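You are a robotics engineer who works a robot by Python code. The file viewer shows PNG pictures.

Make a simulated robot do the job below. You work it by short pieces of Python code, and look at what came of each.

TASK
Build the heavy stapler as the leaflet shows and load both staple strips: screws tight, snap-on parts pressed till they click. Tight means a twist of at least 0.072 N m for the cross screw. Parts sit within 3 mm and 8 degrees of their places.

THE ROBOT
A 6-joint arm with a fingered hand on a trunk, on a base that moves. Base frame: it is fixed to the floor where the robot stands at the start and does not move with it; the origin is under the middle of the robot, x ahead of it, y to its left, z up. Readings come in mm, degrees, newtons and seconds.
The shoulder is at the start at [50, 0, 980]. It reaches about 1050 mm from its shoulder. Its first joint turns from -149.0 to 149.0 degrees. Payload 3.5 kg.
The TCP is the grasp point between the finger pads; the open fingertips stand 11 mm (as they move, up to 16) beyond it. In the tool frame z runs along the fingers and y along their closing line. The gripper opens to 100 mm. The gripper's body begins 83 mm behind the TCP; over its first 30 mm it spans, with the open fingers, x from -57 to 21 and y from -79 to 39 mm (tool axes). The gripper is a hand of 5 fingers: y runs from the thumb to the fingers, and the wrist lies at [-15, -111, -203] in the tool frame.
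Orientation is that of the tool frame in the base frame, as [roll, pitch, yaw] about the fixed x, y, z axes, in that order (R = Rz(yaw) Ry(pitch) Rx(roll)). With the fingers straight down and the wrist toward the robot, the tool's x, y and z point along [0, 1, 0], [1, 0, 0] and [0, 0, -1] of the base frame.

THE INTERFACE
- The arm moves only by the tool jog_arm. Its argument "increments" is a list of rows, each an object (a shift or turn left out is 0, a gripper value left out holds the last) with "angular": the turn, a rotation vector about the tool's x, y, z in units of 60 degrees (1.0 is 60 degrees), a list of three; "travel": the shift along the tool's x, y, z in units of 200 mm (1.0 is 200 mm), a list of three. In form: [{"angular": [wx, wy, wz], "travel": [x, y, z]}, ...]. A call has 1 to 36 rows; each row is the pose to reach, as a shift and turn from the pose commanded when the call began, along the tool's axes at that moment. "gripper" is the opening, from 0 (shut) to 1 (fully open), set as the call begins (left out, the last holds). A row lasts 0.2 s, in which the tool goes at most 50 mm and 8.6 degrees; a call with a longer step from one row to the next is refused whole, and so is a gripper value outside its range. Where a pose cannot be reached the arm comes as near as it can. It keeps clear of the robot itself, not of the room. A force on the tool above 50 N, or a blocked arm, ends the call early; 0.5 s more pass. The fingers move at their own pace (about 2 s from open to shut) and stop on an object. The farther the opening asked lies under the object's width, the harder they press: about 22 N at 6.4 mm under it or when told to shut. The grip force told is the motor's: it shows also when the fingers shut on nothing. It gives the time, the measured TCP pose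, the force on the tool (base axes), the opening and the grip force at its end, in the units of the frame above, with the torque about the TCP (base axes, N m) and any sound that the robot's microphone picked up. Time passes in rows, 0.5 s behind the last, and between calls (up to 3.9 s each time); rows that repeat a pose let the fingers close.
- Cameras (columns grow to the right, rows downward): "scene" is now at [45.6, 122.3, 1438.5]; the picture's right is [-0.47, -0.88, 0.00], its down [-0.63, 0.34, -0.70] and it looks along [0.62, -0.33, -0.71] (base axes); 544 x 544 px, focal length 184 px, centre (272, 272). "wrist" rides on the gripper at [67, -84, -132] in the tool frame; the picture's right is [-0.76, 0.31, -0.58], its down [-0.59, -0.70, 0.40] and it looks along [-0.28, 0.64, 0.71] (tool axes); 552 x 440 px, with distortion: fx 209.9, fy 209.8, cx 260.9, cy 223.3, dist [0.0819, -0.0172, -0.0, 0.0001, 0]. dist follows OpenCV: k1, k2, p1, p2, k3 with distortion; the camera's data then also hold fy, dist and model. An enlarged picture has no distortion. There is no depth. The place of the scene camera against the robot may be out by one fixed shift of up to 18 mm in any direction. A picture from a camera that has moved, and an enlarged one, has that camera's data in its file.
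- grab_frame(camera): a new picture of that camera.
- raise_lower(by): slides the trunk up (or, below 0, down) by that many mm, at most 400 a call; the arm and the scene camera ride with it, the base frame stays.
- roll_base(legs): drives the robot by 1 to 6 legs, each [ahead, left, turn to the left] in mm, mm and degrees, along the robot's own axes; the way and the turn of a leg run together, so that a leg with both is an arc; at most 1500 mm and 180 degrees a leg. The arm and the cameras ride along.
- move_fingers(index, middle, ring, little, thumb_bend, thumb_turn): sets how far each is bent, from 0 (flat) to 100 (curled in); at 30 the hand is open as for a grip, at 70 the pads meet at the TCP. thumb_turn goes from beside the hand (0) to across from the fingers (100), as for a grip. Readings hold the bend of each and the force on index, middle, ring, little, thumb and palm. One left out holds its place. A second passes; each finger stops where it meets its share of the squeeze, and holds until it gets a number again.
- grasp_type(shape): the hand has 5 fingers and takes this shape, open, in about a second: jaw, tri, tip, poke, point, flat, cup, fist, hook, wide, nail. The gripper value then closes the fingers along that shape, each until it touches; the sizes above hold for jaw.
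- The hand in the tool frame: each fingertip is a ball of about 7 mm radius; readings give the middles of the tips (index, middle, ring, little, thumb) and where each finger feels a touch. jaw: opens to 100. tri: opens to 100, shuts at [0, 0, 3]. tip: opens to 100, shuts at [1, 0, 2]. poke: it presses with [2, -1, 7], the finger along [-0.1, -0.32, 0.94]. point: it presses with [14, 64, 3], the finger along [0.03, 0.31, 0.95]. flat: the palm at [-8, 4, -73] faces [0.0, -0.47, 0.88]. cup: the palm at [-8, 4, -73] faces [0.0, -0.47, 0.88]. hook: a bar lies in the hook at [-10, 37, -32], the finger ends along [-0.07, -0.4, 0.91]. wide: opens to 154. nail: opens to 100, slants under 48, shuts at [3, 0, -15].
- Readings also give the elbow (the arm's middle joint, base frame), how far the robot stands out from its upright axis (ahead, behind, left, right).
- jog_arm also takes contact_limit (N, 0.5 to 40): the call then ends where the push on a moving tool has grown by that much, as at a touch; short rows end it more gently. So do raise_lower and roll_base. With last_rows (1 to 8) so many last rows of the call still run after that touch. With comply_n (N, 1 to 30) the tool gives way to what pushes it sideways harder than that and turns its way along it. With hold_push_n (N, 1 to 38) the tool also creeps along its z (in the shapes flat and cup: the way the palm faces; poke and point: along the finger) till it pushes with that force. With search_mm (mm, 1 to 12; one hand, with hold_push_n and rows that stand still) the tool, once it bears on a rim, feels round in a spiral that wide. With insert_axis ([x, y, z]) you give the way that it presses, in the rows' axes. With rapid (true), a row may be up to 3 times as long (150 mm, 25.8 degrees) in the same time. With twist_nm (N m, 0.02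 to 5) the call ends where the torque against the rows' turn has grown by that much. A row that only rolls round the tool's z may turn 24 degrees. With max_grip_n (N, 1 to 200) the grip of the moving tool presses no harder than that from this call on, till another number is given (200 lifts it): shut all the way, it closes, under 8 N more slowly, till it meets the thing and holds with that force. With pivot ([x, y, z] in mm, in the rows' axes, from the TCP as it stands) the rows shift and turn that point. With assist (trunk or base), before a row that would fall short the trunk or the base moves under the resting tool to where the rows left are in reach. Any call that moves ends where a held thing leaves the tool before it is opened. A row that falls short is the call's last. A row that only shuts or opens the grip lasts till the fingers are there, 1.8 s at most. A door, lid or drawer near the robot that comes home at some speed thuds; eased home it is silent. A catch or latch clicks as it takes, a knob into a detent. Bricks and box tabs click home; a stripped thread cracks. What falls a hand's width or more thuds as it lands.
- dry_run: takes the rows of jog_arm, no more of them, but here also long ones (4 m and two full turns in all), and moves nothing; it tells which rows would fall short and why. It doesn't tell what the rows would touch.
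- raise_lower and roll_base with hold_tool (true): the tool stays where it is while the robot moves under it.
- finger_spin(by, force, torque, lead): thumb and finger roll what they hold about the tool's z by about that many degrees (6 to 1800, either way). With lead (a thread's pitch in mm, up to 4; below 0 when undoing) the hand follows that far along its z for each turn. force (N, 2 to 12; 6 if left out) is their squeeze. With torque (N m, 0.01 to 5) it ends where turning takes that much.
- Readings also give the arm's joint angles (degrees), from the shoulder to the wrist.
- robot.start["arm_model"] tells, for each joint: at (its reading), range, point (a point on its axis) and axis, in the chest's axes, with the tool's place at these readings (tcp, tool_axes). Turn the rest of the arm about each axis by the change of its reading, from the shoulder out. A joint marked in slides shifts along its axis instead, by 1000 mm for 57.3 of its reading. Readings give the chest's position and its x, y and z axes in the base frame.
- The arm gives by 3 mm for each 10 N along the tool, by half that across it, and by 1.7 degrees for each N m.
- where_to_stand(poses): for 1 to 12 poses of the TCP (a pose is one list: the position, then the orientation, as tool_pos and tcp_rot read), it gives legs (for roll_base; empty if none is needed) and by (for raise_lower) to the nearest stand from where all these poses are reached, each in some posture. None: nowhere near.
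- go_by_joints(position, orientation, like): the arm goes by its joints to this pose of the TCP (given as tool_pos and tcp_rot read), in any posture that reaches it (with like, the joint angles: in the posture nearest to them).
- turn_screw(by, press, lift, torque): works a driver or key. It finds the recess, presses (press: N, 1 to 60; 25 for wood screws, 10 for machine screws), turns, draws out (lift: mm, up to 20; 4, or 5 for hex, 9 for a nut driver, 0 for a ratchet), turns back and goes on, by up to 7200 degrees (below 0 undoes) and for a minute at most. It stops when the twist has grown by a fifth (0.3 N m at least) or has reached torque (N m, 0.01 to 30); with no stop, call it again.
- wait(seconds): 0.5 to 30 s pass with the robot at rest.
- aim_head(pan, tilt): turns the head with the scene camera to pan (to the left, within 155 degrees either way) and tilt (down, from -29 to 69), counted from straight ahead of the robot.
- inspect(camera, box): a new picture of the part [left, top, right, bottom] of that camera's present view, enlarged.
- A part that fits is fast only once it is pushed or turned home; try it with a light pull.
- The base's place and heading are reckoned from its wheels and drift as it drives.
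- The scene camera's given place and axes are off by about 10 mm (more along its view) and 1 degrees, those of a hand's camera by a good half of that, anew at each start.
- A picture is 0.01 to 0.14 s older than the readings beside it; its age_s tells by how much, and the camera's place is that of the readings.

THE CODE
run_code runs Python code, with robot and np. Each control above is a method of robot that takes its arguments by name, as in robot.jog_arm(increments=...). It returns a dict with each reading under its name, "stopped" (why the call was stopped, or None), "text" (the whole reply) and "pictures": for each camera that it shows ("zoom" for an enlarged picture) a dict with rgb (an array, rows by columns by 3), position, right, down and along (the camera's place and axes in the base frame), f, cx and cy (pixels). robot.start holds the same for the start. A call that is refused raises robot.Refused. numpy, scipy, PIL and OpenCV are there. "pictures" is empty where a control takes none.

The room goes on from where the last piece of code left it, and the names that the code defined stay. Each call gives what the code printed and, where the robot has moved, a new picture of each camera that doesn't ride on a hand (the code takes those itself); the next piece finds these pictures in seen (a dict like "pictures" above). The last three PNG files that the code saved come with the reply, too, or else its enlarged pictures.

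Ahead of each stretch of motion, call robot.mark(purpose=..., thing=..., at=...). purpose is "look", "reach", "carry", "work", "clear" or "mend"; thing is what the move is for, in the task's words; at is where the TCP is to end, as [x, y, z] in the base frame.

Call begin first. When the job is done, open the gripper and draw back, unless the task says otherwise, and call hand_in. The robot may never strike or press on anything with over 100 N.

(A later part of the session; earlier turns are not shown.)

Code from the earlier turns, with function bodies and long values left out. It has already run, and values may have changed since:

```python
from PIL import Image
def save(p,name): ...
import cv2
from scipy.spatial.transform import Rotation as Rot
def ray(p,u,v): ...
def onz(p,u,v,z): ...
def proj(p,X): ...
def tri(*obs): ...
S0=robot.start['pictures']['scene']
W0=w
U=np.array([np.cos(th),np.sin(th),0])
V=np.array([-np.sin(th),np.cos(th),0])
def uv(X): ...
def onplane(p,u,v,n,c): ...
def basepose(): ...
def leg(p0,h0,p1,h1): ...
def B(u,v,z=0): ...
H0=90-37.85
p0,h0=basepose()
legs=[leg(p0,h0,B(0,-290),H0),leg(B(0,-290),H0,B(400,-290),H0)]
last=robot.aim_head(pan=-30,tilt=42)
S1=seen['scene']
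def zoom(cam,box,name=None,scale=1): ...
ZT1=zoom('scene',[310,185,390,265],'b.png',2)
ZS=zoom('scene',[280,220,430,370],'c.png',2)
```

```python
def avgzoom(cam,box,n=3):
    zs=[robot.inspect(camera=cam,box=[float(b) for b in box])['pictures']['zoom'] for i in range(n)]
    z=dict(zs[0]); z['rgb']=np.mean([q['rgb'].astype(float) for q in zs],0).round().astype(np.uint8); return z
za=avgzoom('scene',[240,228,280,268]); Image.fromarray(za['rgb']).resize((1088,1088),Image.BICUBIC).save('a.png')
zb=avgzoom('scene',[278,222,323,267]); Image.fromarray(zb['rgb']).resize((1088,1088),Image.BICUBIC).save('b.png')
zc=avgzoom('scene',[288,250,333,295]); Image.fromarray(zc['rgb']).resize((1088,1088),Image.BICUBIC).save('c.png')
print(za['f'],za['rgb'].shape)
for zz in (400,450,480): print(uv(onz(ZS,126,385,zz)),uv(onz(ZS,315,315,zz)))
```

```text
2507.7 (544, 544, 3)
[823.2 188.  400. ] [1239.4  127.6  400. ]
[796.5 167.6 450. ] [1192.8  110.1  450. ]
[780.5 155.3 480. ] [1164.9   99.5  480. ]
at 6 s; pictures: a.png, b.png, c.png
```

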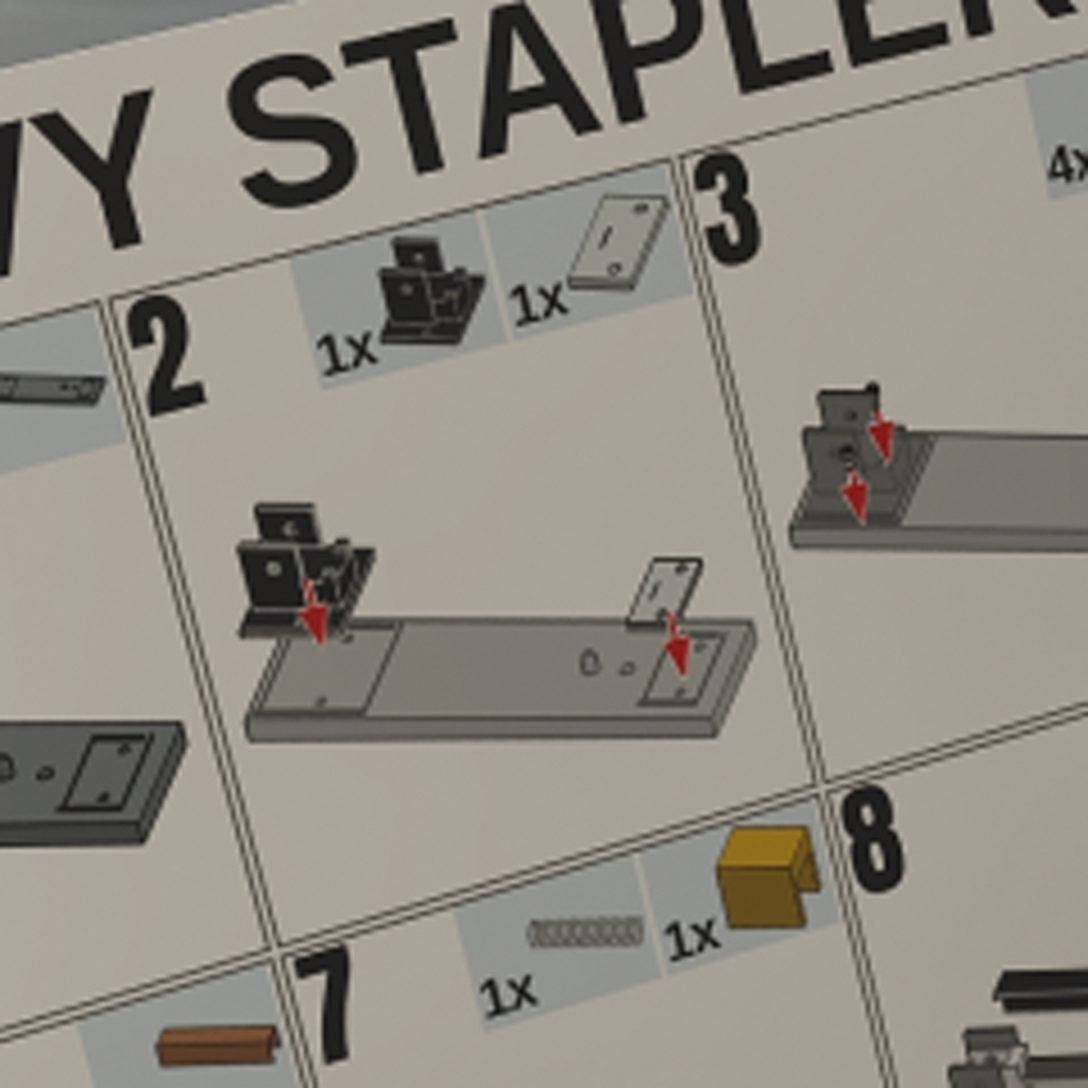

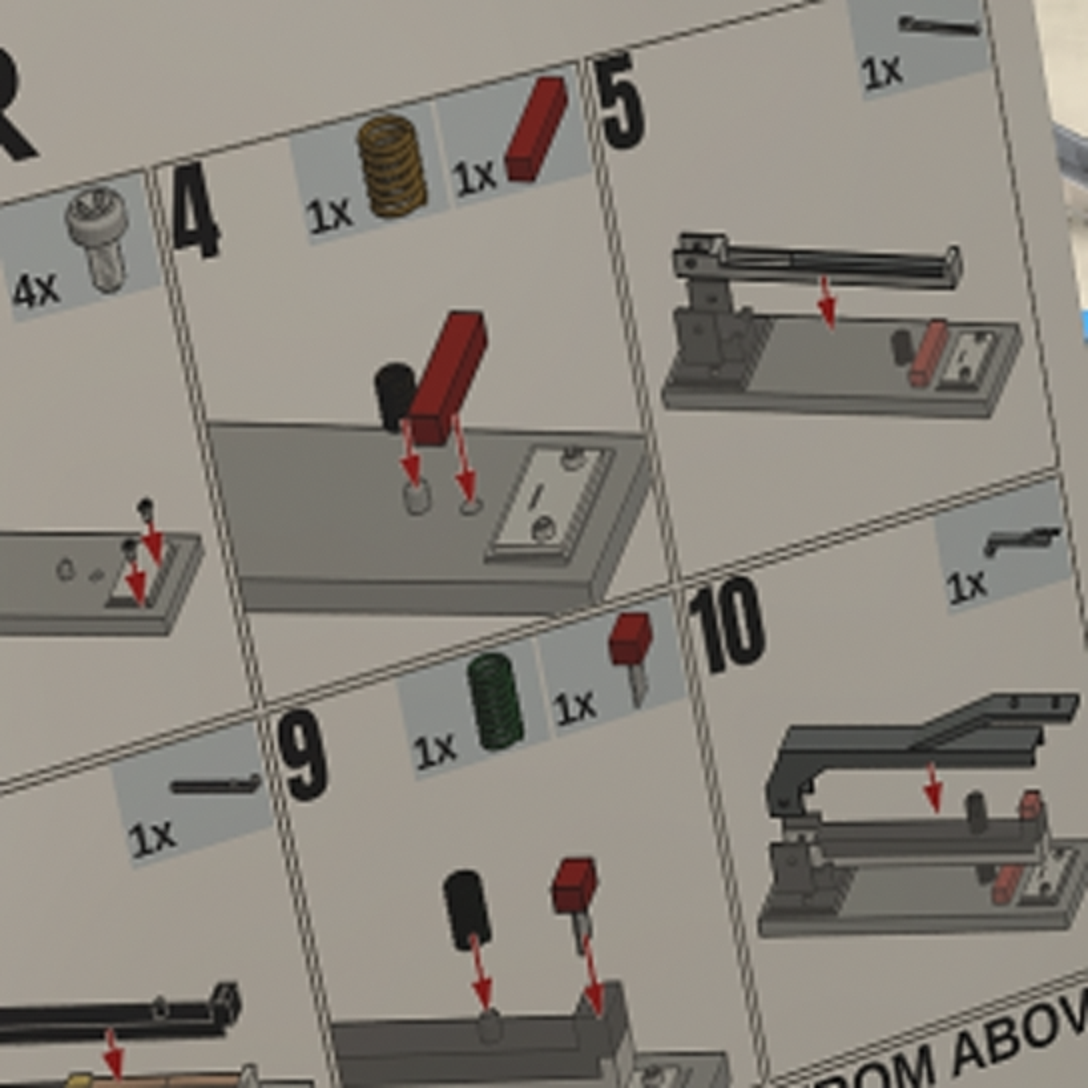

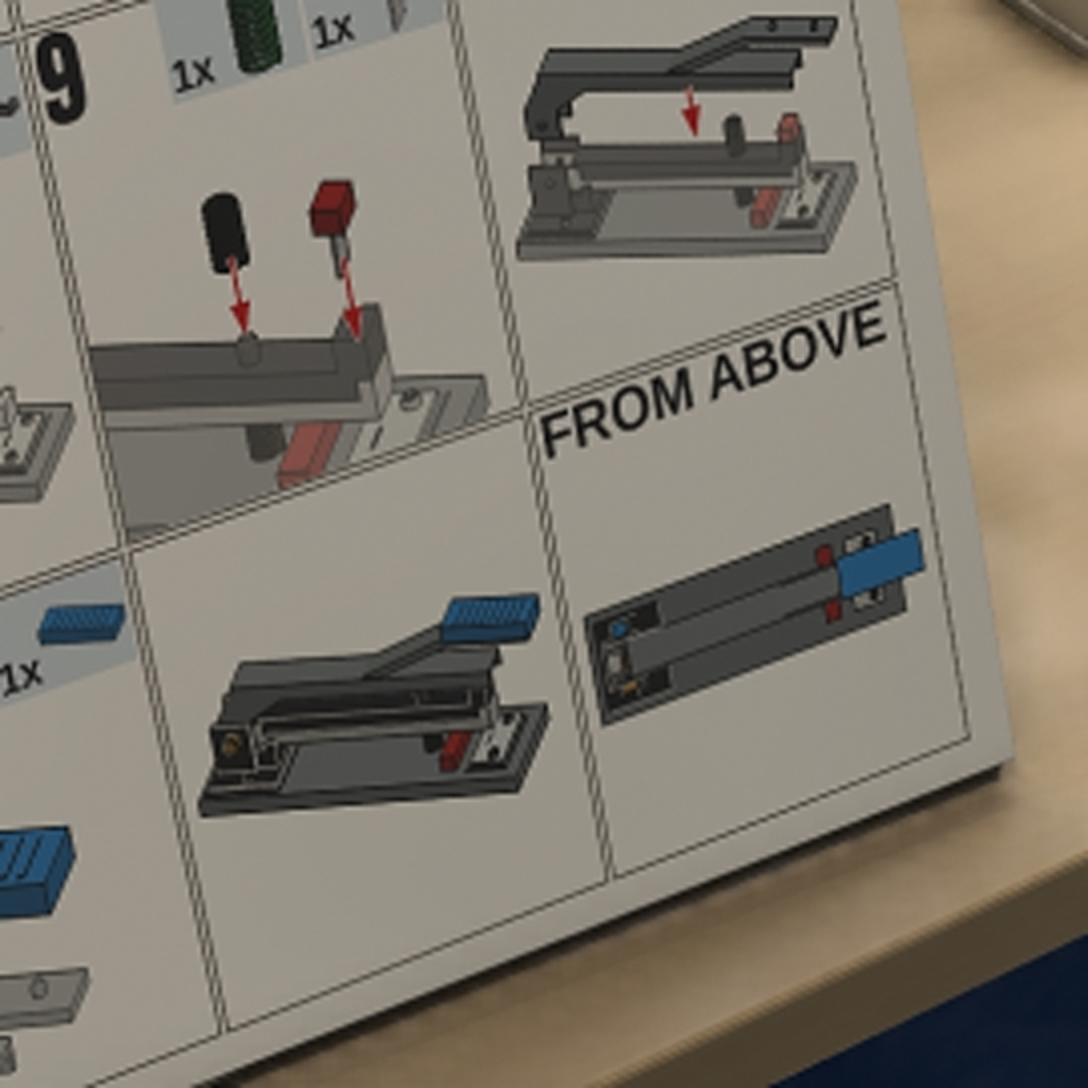

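```python
import time
WOFF=np.array([-15,-111,-203.])
def Rm(rpy): return Rot.from_euler('xyz',rpy,degrees=True).as_matrix()
def cur(): return np.array(last['tool_pos'],float),Rm(last['tcp_rot'])
def Rdown(psi,tilt=0,tx=0):
    # tool y points at heading psi (deg, in bench axes, 0=+u, 90=+v); then tilt about tool y, tx about tool x
    y=np.cos(np.radians(psi))*U+np.sin(np.radians(psi))*V; z=np.array([0,0,-1.]); x=np.cross(y,z)
    return np.stack([x,y,z],1)@Rot.from_euler('y',tilt,degrees=True).as_matrix()@Rot.from_euler('x',tx,degrees=True).as_matrix()
def psi_of(R): y=R[:,1]; return np.degrees(np.arctan2(y@V,y@U))
def rpy(R): return [float(a) for a in Rot.from_matrix(R).as_euler('xyz',degrees=True)]
def status(r=None):
    r=r or last; p=np.array(r['tool_pos']); R=Rm(r['tcp_rot']); f=np.array(r['ft_force'])
    print('t',r['time_s'],'uv',uv(p),'psi %.1f'%psi_of(R),'zaxis',np.round(uv(R[:,2])*57.3,1),'F',uv(f),'T',np.round(uv(np.array(r['wrist_torque']))*1000),'w',r['grip_width'],'gf',r['gripper_force'],'ff',r['finger forces'],'J',r['joint angles'],'stop',r['stopped'],{k:v for k,v in r.items() if 'sound' in k or 'heard' in k})
Zs=robot.inspect(camera='scene',box=[190,90,280,180])['pictures']['zoom']; save(Zs,'a.png')
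Zsh=dict(S0)
for a,b in [(48,182),(190,183),(207,239),(76,237)]:
    x,y=80+a*190/544,40+b*190/544
    print(uv(onplane(S0,x,y,U,575)),uv(onplane(S0,x,y,V,715)))
print(tri((S0,91.3,94),(S1,213,115)), uv(tri((S0,91.3,94),(S1,213,115))[0]))
print([uv(onz(S1,a,b,0)) for a,b in [(35,405),(92,382),(5,540),(38,412)]])
for n,(a,b) in dict(bracket=(280,790),anvil=(465,755),s1=(440,685),s2=(742,650),s3=(812,545),s4=(731,500),pin=(857,582),blade=(637,615),hspring=(593,548),bspring=(685,522),gspring=(608,430),pusher=(655,478),strip=(505,515),pad=(420,462),cover0=(615,695),cover1=(290,520),cap=(180,705),mag=(285,660),hrest=(215,465),tray_fl=(317,905),tray_fr=(1035,600)).items():
    print(n,uv(onz(ZT1,a/2,b/2,860)))
```

```text
[ 575.   732.2 1403.4] [ 557.6  715.  1404.4]
[ 575.   576.7 1404.1] [ 762.8  715.  1393.5]
[ 575.   580.1 1362.1] [ 756.8  715.  1339.5]
[ 575.   731.5 1360.9] [ 558.3  715.  1363. ]
(array([ 841.5,  219.3, 1422.3]), [1.8, 1.8]) [ 529.9  689.6 1422.3]
[array([-917.8,  794.6,    0. ]), array([-614.3,  777.1,   -0. ]), array([-864.7,  187.9,    0. ]), array([-888.7,  735.7,    0. ])]
bracket [1004.5  378.4  860. ]
anvil [1093.2  359.7  860. ]
s1 [1126.8  407.4  860. ]
s2 [1270.1  361.8  860. ]
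s3 [1382.3  413.9  860. ]
s4 [1386.4  465.9  860. ]
pin [1370.1  378.4  860. ]
blade [1253.7  408.   860. ]
hspring [1286.8  464.4  860. ]
bspring [1347.4  461.   860. ]
gspring [1394.7  552.1  860. ]
pusher [1372.4  501.5  860. ]
strip [1275.4  510.2  860. ]
pad [1281.4  573.6  860. ]
cover0 [1188.5  362.7  860. ]
cover1 [1178.7  558.9  860. ]
cap [1013.8  451.8  860. ]
mag [1081.6  458.2  860. ]
hrest [1187.2  622.9  860. ]
tray_fl [959.1 308.4 860. ]
tray_fr [1428.5  325.4  860. ]
at 6 s; pictures: a.png
```

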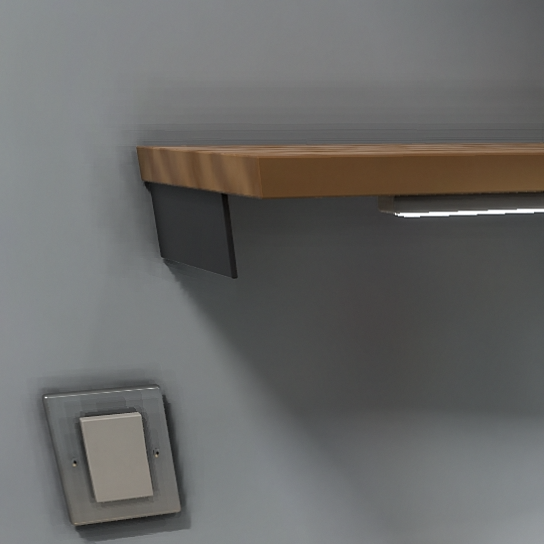

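```python
p0,h0=basepose()
legs=[leg(p0,h0,B(-10,-220),65-37.85),leg(B(-10,-220),65-37.85,B(-30,170),4-37.85)]
print(legs)
robot.mark(purpose='reach',thing='stapler base plate',at=list(B(510,470,1120)))
last=robot.roll_base(legs=legs); status(); print(last['robot x, y, heading'],uv(basepose()[0]))
S2=robot.grab_frame(camera='scene')['pictures']['scene']
W2=robot.grab_frame(camera='wrist')['pictures']['wrist']; save(W2,'a.png')
print(uv(S2['position']))
```

```text
[[-22.22341256106189, 402.0322410029163, -25.550000000000004], [214.39913262969824, 348.9874990845484, -61.0]]
t 11.6 uv [ 522.5  453.1 1121.8] psi 3.2 zaxis [  0.1  -0.1 -57.3] F [ 0.5 -0.1  0.5] T [-11.  30.  20.] w 99.8 gf 0.1 ff [0.0, 0.0, 0.1, 0.0, 0.0, 0.0] J [-31.8, 126.2, 0.0, 5.9, -18.6, -93.3, 25.2] stop None {}
[79.2, 140.9, -34.5] [-23.9 159.9   0. ]
[  19.7  279.7 1444.7]
at 12 s; pictures: scene, a.png
```

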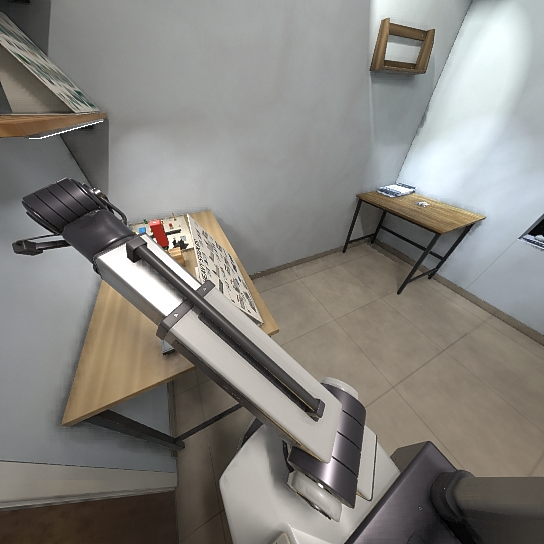

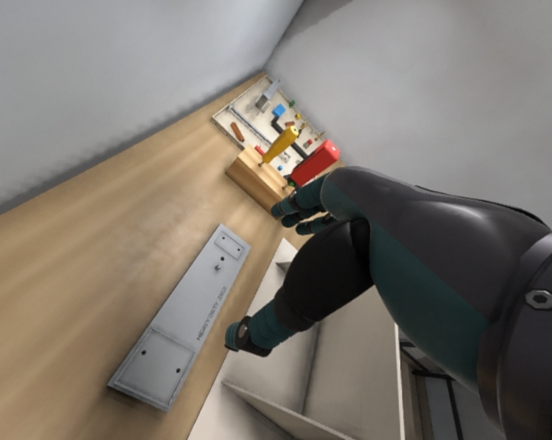

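```python
PIC={}
def shot(name,cam,box=None,n=1,out=None,scale=1):
    if box is None:
        zs=[robot.grab_frame(camera=cam) for i in range(n)]; key=cam
    else:
        zs=[robot.inspect(camera=cam,box=[float(b) for b in box]) for i in range(n)]; key='zoom'
    z=dict(zs[0]['pictures'][key]); z['rgb']=np.mean([q['pictures'][key]['rgb'].astype(float) for q in zs],0).round().astype(np.uint8)
    z['cam']=cam; z['tcp']=cur(); z['base']=list(last['robot x, y, heading']); PIC[name]=z
    if out:
        im=Image.fromarray(z['rgb'])
        if scale!=1: im=im.resize((int(im.width*scale),int(im.height*scale)),Image.BICUBIC)
        im.save(out)
    return z
z=shot('p1','wrist',[95,290,225,420],out='a.png',scale=1.5); print({k:v for k,v in z.items() if k!='rgb'},z['rgb'].shape)
z=shot('p2','wrist',[180,205,270,295],out='b.png',scale=1.5)
z=shot('p3','scene',[140,310,200,370],out='c.png')
print(robot.grab_frame(camera='wrist').keys())
```

```text
{'position': array([ 662.1,  139.4, 1251.4]), 'right': array([-0.2, -0.8,  0.6]), 'down': array([-0.9, -0.1, -0.4]), 'along': array([ 0.4, -0.6, -0.7]), 'f': 757.3, 'cx': 623.1, 'cy': -230.0, 'age_s': 0.036, 'cam': 'wrist', 'tcp': (array([ 690.6,   37.2, 1121.8]), array([[ 0.6,  0.8,  0. ],
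       [ 0.8, -0.6, -0. ],
       [-0. ,  0. , -1. ]])), 'base': [79.2, 140.9, -34.5]} (443, 552, 3)
dict_keys(['stopped', 'text', 'taken', 'pictures'])
at 12 s; pictures: a.png, b.png, c.png
```

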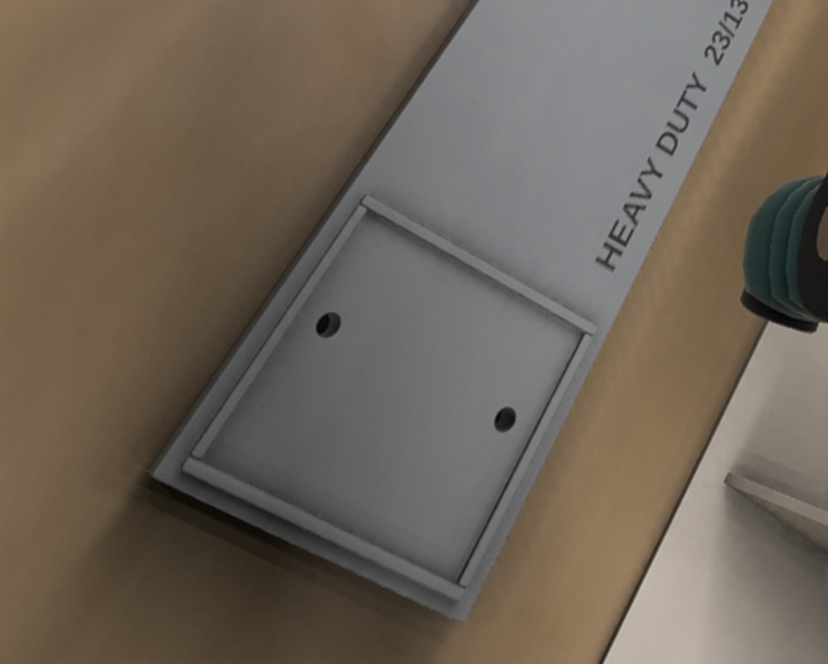

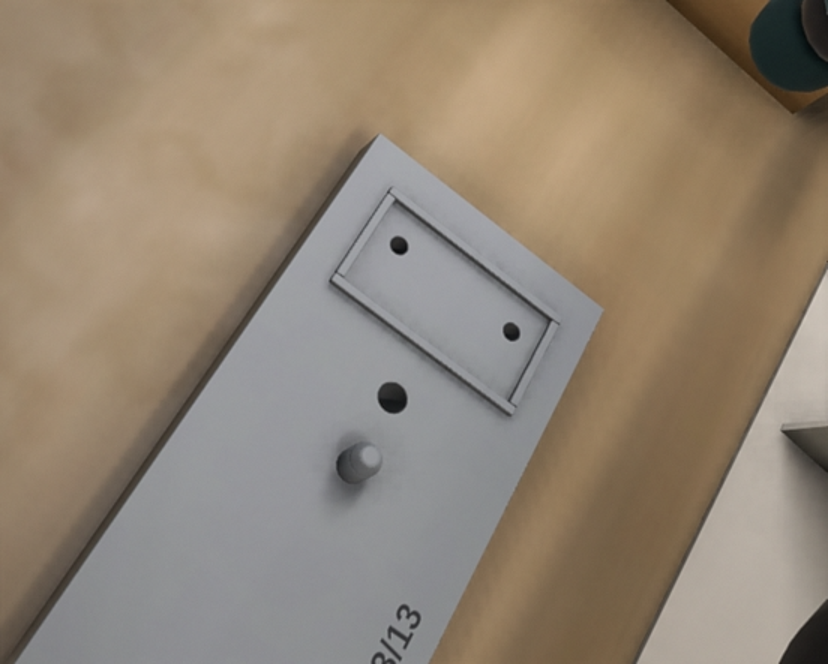

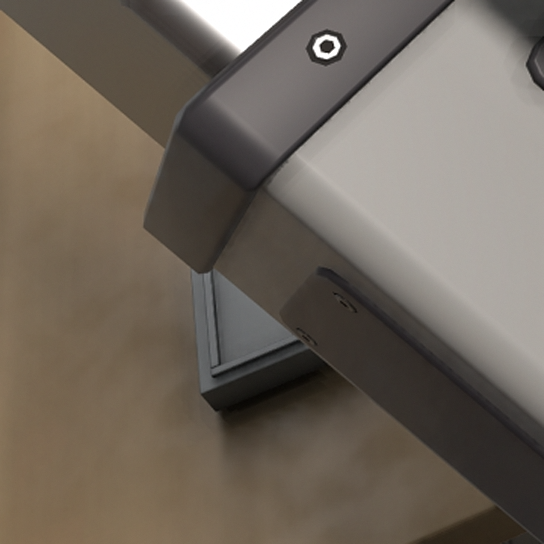

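```python
p1,p2,p3=PIC['p1'],PIC['p2'],PIC['p3']
X,e=tri((p1,152/1.5,474/1.5),(p3,202,393)); print(uv(X),e)
X,e=tri((p1,184/1.5,468/1.5),(p3,212,376)); print(uv(X),e)
for z in (860,870):
  print(z)
  for n,(p,a,b) in dict(nl=(p1,152,474),nr=(p1,464,621),h1=(p1,328,324),h2=(p1,505,419),r_nl=(p1,184,468),r_nr=(p1,460,598),r_fl=(p1,366,196),r_fr=(p1,597,328),fl=(p2,380,134),fr=(p2,603,310),h3=(p2,399,245),h4=(p2,511,331),hs=(p2,392,398),peg=(p2,355,466),a_fl=(p2,391,187),a_fr=(p2,559,320),a_nl=(p2,331,281),a_nr=(p2,511,414)).items():
    print(n,uv(onz(p,a/1.5,b/1.5,z)))
print(uv(onz(p3,216,411,855)), uv(onz(S2,62,426,855)),uv(onz(S2,279,329,855)))
print([uv(onz(W2,a,b,855)) for a,b in [(187,439),(283,238),(224,172),(212,115),(265,72)]])
```

```text
[416.9 466.8 859.3] [5.4, 5.4]
[420.3 461.9 862.4] [5.9, 5.9]
860
nl [419.9 462.3 860. ]
nr [421.  371.7 860. ]
h1 [462.1 446.4 860. ]
h2 [462.7 388.3 860. ]
r_nl [423.4 456.6 860. ]
r_nr [424.7 375.7 860. ]
r_fl [492.  457.7 860. ]
r_fr [493. 376. 860.]
fl [720.3 465.  860. ]
fr [721.  374.3 860. ]
h3 [693.  441.3 860. ]
h4 [693.4 397.9 860. ]
hs [651.2 419.1 860. ]
peg [627.9 418.2 860. ]
a_fl [707.5 453.1 860. ]
a_fr [707.5 385.9 860. ]
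a_nl [669.3 452.2 860. ]
a_nr [670.4 385.4 860. ]
870
nl [420.3 463.7 870. ]
nr [421.4 375.4 870. ]
h1 [461.5 448.1 870. ]
h2 [462.  391.6 870. ]
r_nl [423.7 458.1 870. ]
r_nr [425.  379.3 870. ]
r_fl [490.6 459.2 870. ]
r_fr [491.6 379.6 870. ]
fl [713.1 466.3 870. ]
fr [713.8 378.  870. ]
h3 [686.4 443.3 870. ]
h4 [686.8 400.9 870. ]
hs [645.7 421.6 870. ]
peg [623.  420.7 870. ]
a_fl [700.6 454.7 870. ]
a_fr [700.5 389.2 870. ]
a_nl [663.4 453.8 870. ]
a_nr [664.4 388.7 870. ]
[407.5 468.5 855. ] [331.8 704.6 855. ] [323.4  96.9 855. ]
[array([406.3, 328.4, 855. ]), array([816.3, 299.6, 855. ]), array([858.9, 534.2, 855. ]), array([1004.2,  662. ,  855. ]), array([1500.4,  680. ,  855. ])]
at 12 s; pictures: none, as the robot has not moved
```

```python
from scipy.spatial.transform import Slerp
def rows_from(poses,start=None):
    p0,R0=start or cur(); out=[]
    for p,R in poses:
        out.append({'travel':[float(a) for a in R0.T@(np.array(p)-p0)/200],'angular':[float(a) for a in Rot.from_matrix(R0.T@R).as_rotvec(degrees=True)/60]})
    return out
def path(wps,step=40,astep=7.5,blend=25,start=None,ease=True,endstep=None):
    p0,R0=start or cur(); P=[p0]; Rs=[R0]
    for w in wps:
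        P.append(np.array(w[0],float)); Rs.append(w[1] if w[1] is not None else Rs[-1])
    # dense polyline, in units of rows
    dp=[];dq=[];
    for i in range(len(P)-1):
        ang=np.degrees(Rot.from_matrix(Rs[i].T@Rs[i+1]).magnitude()); L=max(np.linalg.norm(P[i+1]-P[i])/step,ang/astep,1e-3)
        n=max(1,int(np.ceil(L*40))); t=np.arange(n)/n
        dp+=list(P[i]+np.outer(t,P[i+1]-P[i])); dq+=list(Slerp([0,1],Rot.from_matrix([Rs[i],Rs[i+1]]))(t).as_quat())
    dp.append(P[-1]); dq.append(Rot.from_matrix(Rs[-1]).as_quat()); dp=np.array(dp); dq=np.array(dq)
    for i in range(1,len(dq)):
        if dq[i]@dq[i-1]<0: dq[i]*=-1
    N=len(dp); h=int(blend/step*40)
    if h>0 and len(P)>2:
        sp=dp.copy(); sq=dq.copy()
        for i in range(N):
            k=min(h,i,N-1-i); sp[i]=dp[i-k:i+k+1].mean(0); sq[i]=dq[i-k:i+k+1].mean(0)
        dp,dq=sp,sq
    L=(N-1)/40
    if ease and L>1.0:
        n=int(np.ceil(L+1.2)); wts=np.ones(n); wts[0]=0.5; wts[-1]=0.35
        if n>3: wts[-2]=0.8
        while wts.sum()<L: wts=np.insert(wts,1,1.0)
    else: wts=np.ones(max(1,int(np.ceil(L-1e-6))))
    s=np.cumsum(wts)/wts.sum()*(N-1); out=[]
    for x in s:
        i=min(int(x),N-2); f=x-i
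        out.append((dp[i]*(1-f)+dp[i+1]*f,Rot.from_quat(dq[i]*(1-f)+dq[i+1]*f).as_matrix()))
    return out
def jog(rows,**kw):
    global last
    r=robot.jog_arm(increments=rows,**kw); last=r; return r
def go(wps,step=40,astep=7.5,blend=25,hold=0,quiet=False,ease=True,**kw):
    ps=path(wps,step,astep,blend,ease=ease); ps+= [ps[-1]]*hold
    start=cur()
    while ps:
        chunk,ps=ps[:36],ps[36:]
        r=jog(rows_from(chunk,start),**kw); start=chunk[-1]
        if r['stopped']: break
    if not quiet: status()
    return r
def dry(wps):
    r=robot.dry_run(increments=rows_from([(w[0],w[1]) for w in wps])); print(r['text']); return r
def shoulder(): return np.array(last['chest position'])+np.array(last['chest axes'])[0]*0+50.9*np.array([np.cos(np.radians(last['robot x, y, heading'][2])),np.sin(np.radians(last['robot x, y, heading'][2])),0])
def armgeo(p,R,S=None):
    S=shoulder() if S is None else S
    W=p+R@WOFF; b=W-S; L=np.linalg.norm(b); a=R@np.array([0,0.6,0.8])
    return dict(W=uv(W),L=round(L),elev=round(np.degrees(np.arcsin(b[2]/L))),bend=round(np.degrees(np.arccos(a@b/L))))
print(armgeo(*cur()))
tgt=(B(562,438,1000),Rdown(-45))
print(armgeo(*tgt)); dry([tgt])
robot.mark(purpose='reach',thing='stapler base plate',at=list(B(571,418,858)))
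go([tgt])
last=robot.raise_lower(by=230,hold_tool=True); status()
print(last['trunk travel left (down, up)'])
z=shot('w3','wrist',out='a.png',scale=1.5)
```

```text
{'W': array([ 412.1,  432.4, 1324.6]), 'L': 580, 'elev': 36, 'bend': 94}
{'W': array([ 472.9,  505.9, 1203. ]), 'L': 602, 'elev': 22, 'bend': 103}
every row is in reach
fingertips at the last pose, as now bent (base frame): [[726.0, -54.0, 999.0], [710.0, -58.0, 995.0], [693.0, -60.0, 999.0], [678.0, -58.0, 1020.0], [707.0, 57.0, 996.0]]
t 14.3 uv [564.  439.  997.5] psi -45.0 zaxis [  0.2   0.2 -57.3] F [-1.1 -1.  -0.4] T [11. 34.  0.] w 99.8 gf 0.0 ff [0.1, 0.1, 0.0, 0.0, 0.0, 0.1] J [-34.4, 111.5, 0.0, 7.1, -37.7, -102.5, 71.1] stop None {}
t 18.2 uv [562.6 437.9 998.1] psi -44.9 zaxis [  0.2   0.2 -57.3] F [0.4 0.2 0.2] T [ 6. -8. 10.] w 99.8 gf 0.0 ff [0.1, 0.0, 0.0, 0.0, 0.1, 0.1] J [-34.3, 89.0, 0.0, 4.7, -36.8, -84.4, 84.6] stop None {}
[-705.0, 5.0]
at 18 s; pictures: scene, a.png
```

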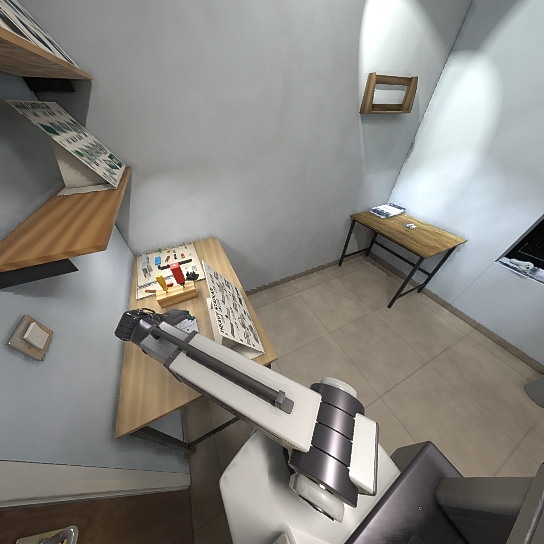

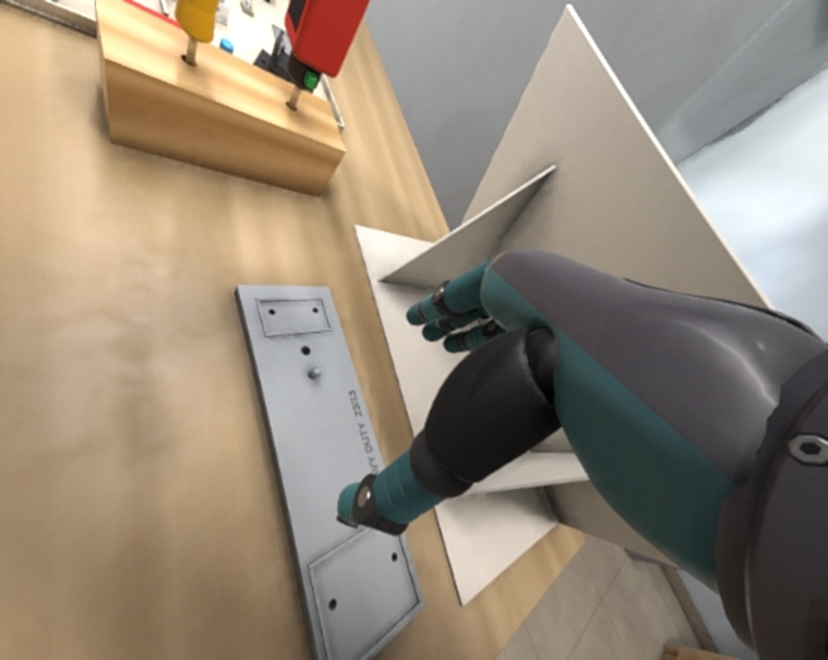

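```python
np.set_printoptions(precision=2,suppress=True)
def camintool(z):
    p,R=z['tcp']; return R.T@(np.array(z['position'])-p), R.T@np.stack([z['right'],z['down'],z['along']],1)
for k in ('p1','p2','w3'):
    t,Rc=camintool(PIC[k]); print(k,t,Rot.from_matrix(Rc).as_rotvec(degrees=True))
def zoomat(name,X,size=92,cam='wrist',n=2,out=None,scale=1):
    full=robot.grab_frame(camera=cam)['pictures'][cam]
    u,v=proj(full,X)[0]; h,w=full['rgb'].shape[:2]; a=size/2; b=size/2*h/w
    u=np.clip(u,a,w-a); v=np.clip(v,b,h-b)
    return shot(name,cam,[u-a,v-b,u+a,v+b],n=n,out=out,scale=scale)
za=zoomat('p4',B(680,419,860),out='a.png',scale=1.5)
zb=zoomat('p5',B(455,419,860),size=120,out='b.png',scale=1.5)
print(za['f'],zb['f'])
zc=shot('t1','scene',[130,235,215,320],n=2,out='c.png',scale=2)
```

```text
p1 [  67.57  -81.38 -129.86] [-37.69  45.59 138.81]
p2 [  67.57  -81.38 -129.86] [-37.69  45.59 138.81]
w3 [  68.78  -84.43 -132.84] [-37.81  45.67 138.83]
1272.1 994.4
at 18 s; pictures: a.png, b.png, c.png
```

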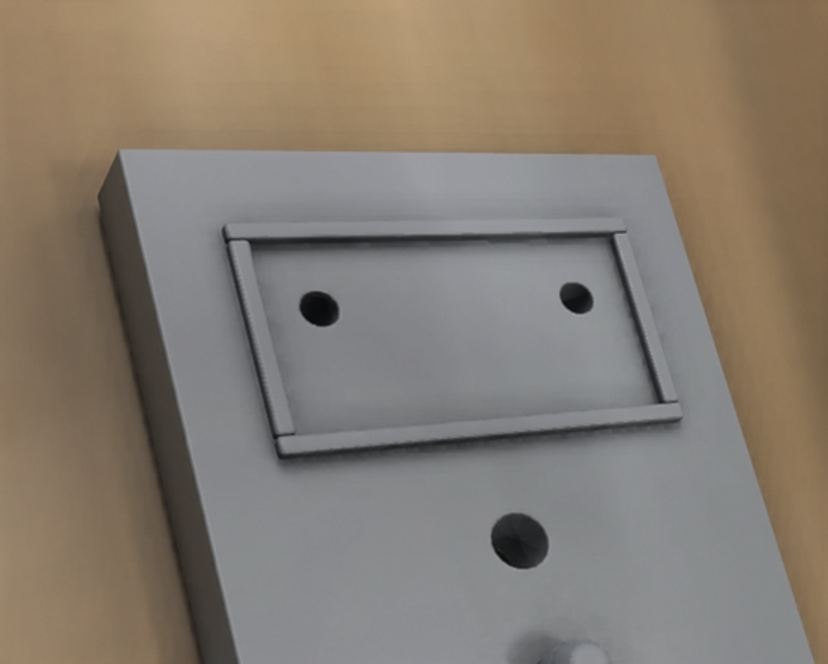

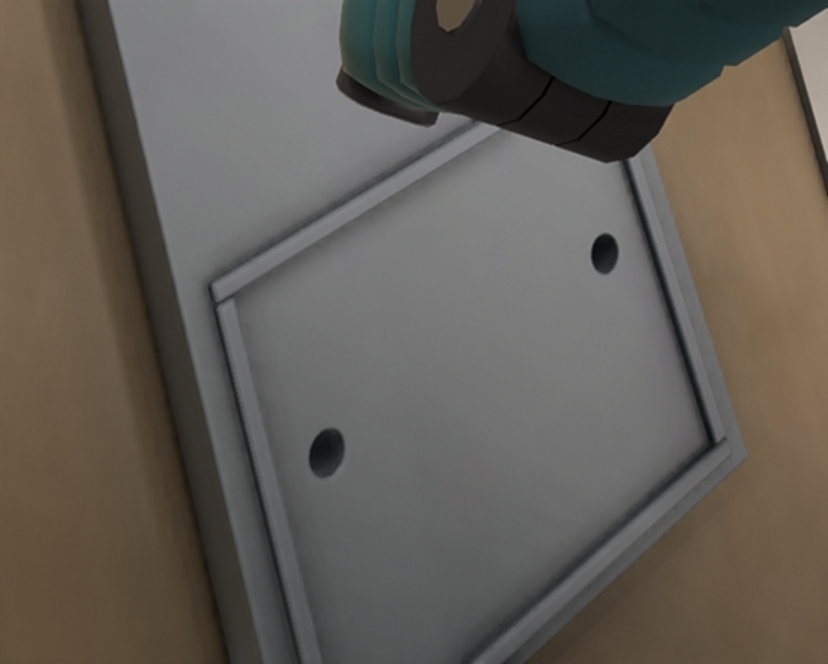

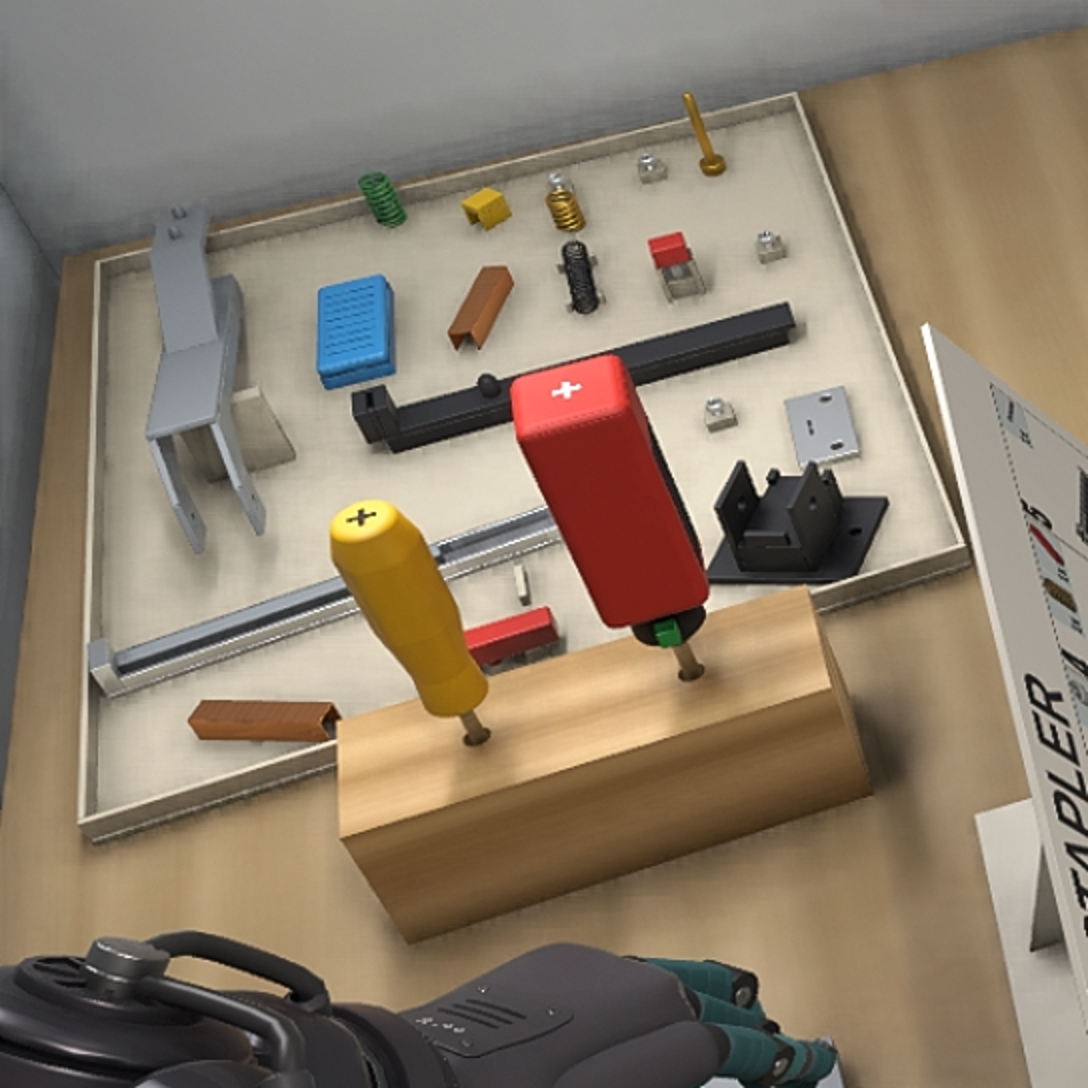

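```python
W0['tcp']=(np.array(robot.start['tool_pos']),Rm(robot.start['tcp_rot']))
print(camintool(W0)[0],Rot.from_matrix(camintool(W0)[1]).as_rotvec(degrees=True))
for k in ('w3','p4','p5'):
    t,Rc=camintool(PIC[k]); print(k,t,Rot.from_matrix(Rc).as_rotvec(degrees=True),PIC[k]['position'])
print(W2['position'],PIC['p1']['position'])
print(robot.grab_frame(camera='wrist')['text'])
def blob(z,u,v,r=22,dark=True,thr=None):
    g=z['rgb'].astype(float).mean(2); u0,v0=int(round(u)),int(round(v))
    a=g[max(v0-r,0):v0+r+1,max(u0-r,0):u0+r+1]; ou,ov=max(u0-r,0),max(v0-r,0)
    bg=np.median(np.r_[a[0],a[-1],a[:,0],a[:,-1]])
    m=(a<bg*(thr or 0.72)).astype(np.uint8)
    n,lab=cv2.connectedComponents(m); ys,xs=np.nonzero(m); i=np.argmin((xs+ou-u)**2+(ys+ov-v)**2); m=(lab==lab[ys[i],xs[i]]).astype(np.uint8)
    c=max(cv2.findContours(m,cv2.RETR_EXTERNAL,cv2.CHAIN_APPROX_NONE)[0],key=len); mm=np.zeros_like(m); cv2.fillConvexPoly(mm,cv2.convexHull(c),1)
    ys,xs=np.nonzero(mm); return xs.mean()+ou+0.5,ys.mean()+ov+0.5,len(xs)
OBS=[]
for n,k,a,b in [('h1','p1',328,324),('h2','p1',505,419),('h3','p2',399,245),('h4','p2',511,331),('hs','p2',392,398),('h1','p5',326,452),('h2','p5',604,253),('h3','p4',319,308),('h4','p4',576,297),('hs','p4',520,541)]:
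    x,y,s=blob(PIC[k],a/1.5,b/1.5,r=30 if (n,k)==('hs','p4') else 22); print(n,k,round(x*1.5,1),round(y*1.5,1),s); OBS.append((n,k,x,y))
for n in ('h1','h2','h3','h4','hs'):
    X,e=tri(*[(PIC[k],x,y) for m,k,x,y in OBS if m==n]); print(n,uv(X),e)
```

```text
[  67.7   -83.64 -132.79] [-37.64  45.26 138.8 ]
w3 [  68.78  -84.43 -132.84] [-37.81  45.67 138.83] [ 769.7   93.  1131.3]
p4 [  68.78  -84.43 -132.84] [-37.81  45.67 138.83] [ 769.7   93.  1131.3]
p5 [  68.78  -84.43 -132.84] [-37.81  45.67 138.83] [ 769.7   93.  1131.3]
[ 662.1  139.4 1251.4] [ 662.1  139.4 1251.4]
taken
h1 p1 328.3 325.2 225
h2 p1 505.2 419.9 195
h3 p2 399.0 245.9 125
h4 p2 511.6 332.2 121
hs p2 392.7 398.1 347
h1 p5 326.8 453.2 625
h2 p5 604.7 254.0 401
h3 p4 319.2 309.0 518
h4 p4 576.6 298.6 380
hs p4 519.8 541.5 1160
h1 [460.25 451.14 891.5 ] [0.7, 0.7]
h2 [460.64 398.11 891.15] [0.3, 0.3]
h3 [663.96 449.82 903.08] [0.6, 0.6]
h4 [665.99 410.19 900.11] [0.8, 0.8]
hs [629.13 429.09 899.64] [0.5, 0.5]
at 18 s; pictures: none, as the robot has not moved
```

```python
from scipy.optimize import least_squares
TC0=np.array([67.3,-83.7,-132.2]); RC0=Rot.from_rotvec([-37.71,45.5,138.81],degrees=True).as_matrix()
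def nray(z,u,v):
    o,d=ray(z,u,v); c=np.array([d@z['right'],d@z['down'],d@z['along']]); 
    M=np.stack([z['right'],z['down'],z['along']],1); c=np.linalg.solve(M,d); return c/np.linalg.norm(c)
def toolest(z):
    # mean of tool reading and the pose implied by the camera's data
    p,R=z['tcp']; M=np.stack([z['right'],z['down'],z['along']],1); R2=Rot.from_matrix(M@RC0.T).as_matrix()
    Rm_=Rot.from_matrix([R,R2]).mean().as_matrix(); p2=np.array(z['position'])-Rm_@TC0
    return (p+p2)/2,Rm_
for n,k,a,b in [('nl','p1',152,474),('nr','p1',464,621),('fl','p2',380,134),('fr','p2',603,310),('fl','p4',121,150),('fr','p4',656,155),('nr','p5',746,456)]:
    OBS.append((n,k,a/1.5,b/1.5))
view={'p1':0,'p2':0,'p4':1,'p5':1}; vp=[toolest(PIC['p1']),toolest(PIC['p4'])]
def model(q):
    L,Wd,x1,y1,x3,y3,xs=q
    return dict(nl=(0,Wd/2),nr=(0,-Wd/2),fl=(L,Wd/2),fr=(L,-Wd/2),h1=(x1,y1),h2=(x1,-y1),h3=(x3,y3),h4=(x3,-y3),hs=(xs,0))
def res(x,show=False):
    dt,dr=x[0:3],x[3:6]; pu,pv,pz,pa=x[6:10]; m=model(x[10:17]); r=[]
    for n,k,a,b in OBS:
        i=view[k]; d=x[17+6*i:23+6*i]; p=vp[i][0]+d[:3]; R=Rot.from_rotvec(d[3:],degrees=True).as_matrix()@vp[i][1]
        Rc=R@Rot.from_rotvec(dr,degrees=True).as_matrix()@RC0; o=p+R@(TC0+dt)
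        ca,sa=np.cos(np.radians(pa)),np.sin(np.radians(pa)); X=B(pu+ca*m[n][0]-sa*m[n][1],pv+sa*m[n][0]+ca*m[n][1],pz)
        c=Rc.T@(X-o); c/=np.linalg.norm(c); e=np.cross(c,nray(PIC[k],a,b)); r+=list(e/0.0006)
        if show: print(n,k,np.linalg.norm(e)*np.linalg.norm(X-o))
    r+=list(dt/4)+list(dr/0.5)
    for i in range(2): d=x[17+6*i:23+6*i]; r+=list(d[:3]/0.8)+list(d[3:]/0.12)
    return np.array(r)
x0=np.r_[np.zeros(6),420,417,860,0,300,90,42,29,273,22,231,np.zeros(12)]
s=least_squares(res,x0); print(s.cost,s.x[:6],s.x[6:10],s.x[10:17],s.x[17:]); res(s.x,True)
print(np.sqrt(np.diag(np.linalg.inv(s.jac.T@s.jac)))[:17])
```

```text
3.8740667890830616 [ 3.32 -4.23  0.02  0.36 -0.16  0.06] [412.71 422.49 877.52   0.53] [286.56  86.68  40.05  27.73 260.11  20.84 220.46] [-0.26  0.03 -0.26 -0.01 -0.   -0.02  0.26 -0.03  0.26  0.02  0.01  0.02]
h1 p1 0.09007877097135196
h2 p1 0.15385175777373167
h3 p2 0.026338734967681153
h4 p2 0.04742748300281071
hs p2 0.07702952580240076
h1 p5 0.06970837419231117
h2 p5 0.05374137731290002
h3 p4 0.07558923098198825
h4 p4 0.1253462472287443
hs p4 0.08514233300581969
nl p1 0.2440565921918603
nr p1 0.09460332907520042
fl p2 0.050757734922364954
fr p2 0.13521603623160333
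fl p4 0.11962985862777688
fr p4 0.1752842787001049
nr p5 0.10981565058825939
[2.1  2.05 4.   0.17 0.19 0.48 1.78 1.84 4.99 0.49 2.72 0.84 0.4  0.28
 2.46 0.23 2.08]
at 18 s; pictures: none, as the robot has not moved
```

```python
CMD=list(toolest(PIC['p4'])); LOG=[]
def cur(): return np.array(last['tool_pos'],float),Rm(last['tcp_rot'])
def camtool():
    z=robot.grab_frame(camera='wrist')['pictures']['wrist']; z['tcp']=cur(); return toolest(z)
def resync():
    CMD[:]=camtool()
def go(wps,step=40,astep=7.5,blend=25,hold=0,quiet=False,ease=True,**kw):
    start=tuple(CMD); ps=path(wps,step,astep,blend,start=start,ease=ease); ps+=[ps[-1]]*hold
    while ps:
        chunk,ps=ps[:36],ps[36:]
        r=jog(rows_from(chunk,start),**kw); start=chunk[-1]; CMD[:]=start
        if r['stopped']: resync(); break
    m=camtool(); dp=m[0]-CMD[0]; dr=Rot.from_matrix(m[1]@CMD[1].T).as_rotvec(degrees=True)
    LOG.append((CMD[0].copy(),CMD[1].copy(),cur(),m,last['joint angles'],last['ft_force']))
    if not quiet: status(); print('   cmd',uv(CMD[0]),'meas-cmd',uv(dp),uv(dr))
    return r
go([(B(562,421,935),Rdown(-89.5))])
z=shot('w4','wrist',out='a.png',scale=1.5)
za=zoomat('p6',B(672,422,870),size=110,out='b.png',scale=1.5)
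zb=zoomat('p7',B(455,422,870),size=130,out='c.png',scale=1.5)
```

```text
t 20.2 uv [561.43 420.44 935.1 ] psi -89.7 zaxis [ -0.1  -0.2 -57.3] F [-0.26  0.18  0.6 ] T [  6.  -8. -10.] w 99.8 gf 0.1 ff [0.0, 0.1, 0.0, 0.0, 0.1, 0.0] J [-32.2, 83.5, 0.0, 9.2, -30.6, -104.8, 122.7] stop None {}
   cmd [562. 421. 935.] meas-cmd [0.05 0.61 0.14] [-0.14  0.05 -0.26]
at 20 s; pictures: scene, a.png, b.png, c.png
```

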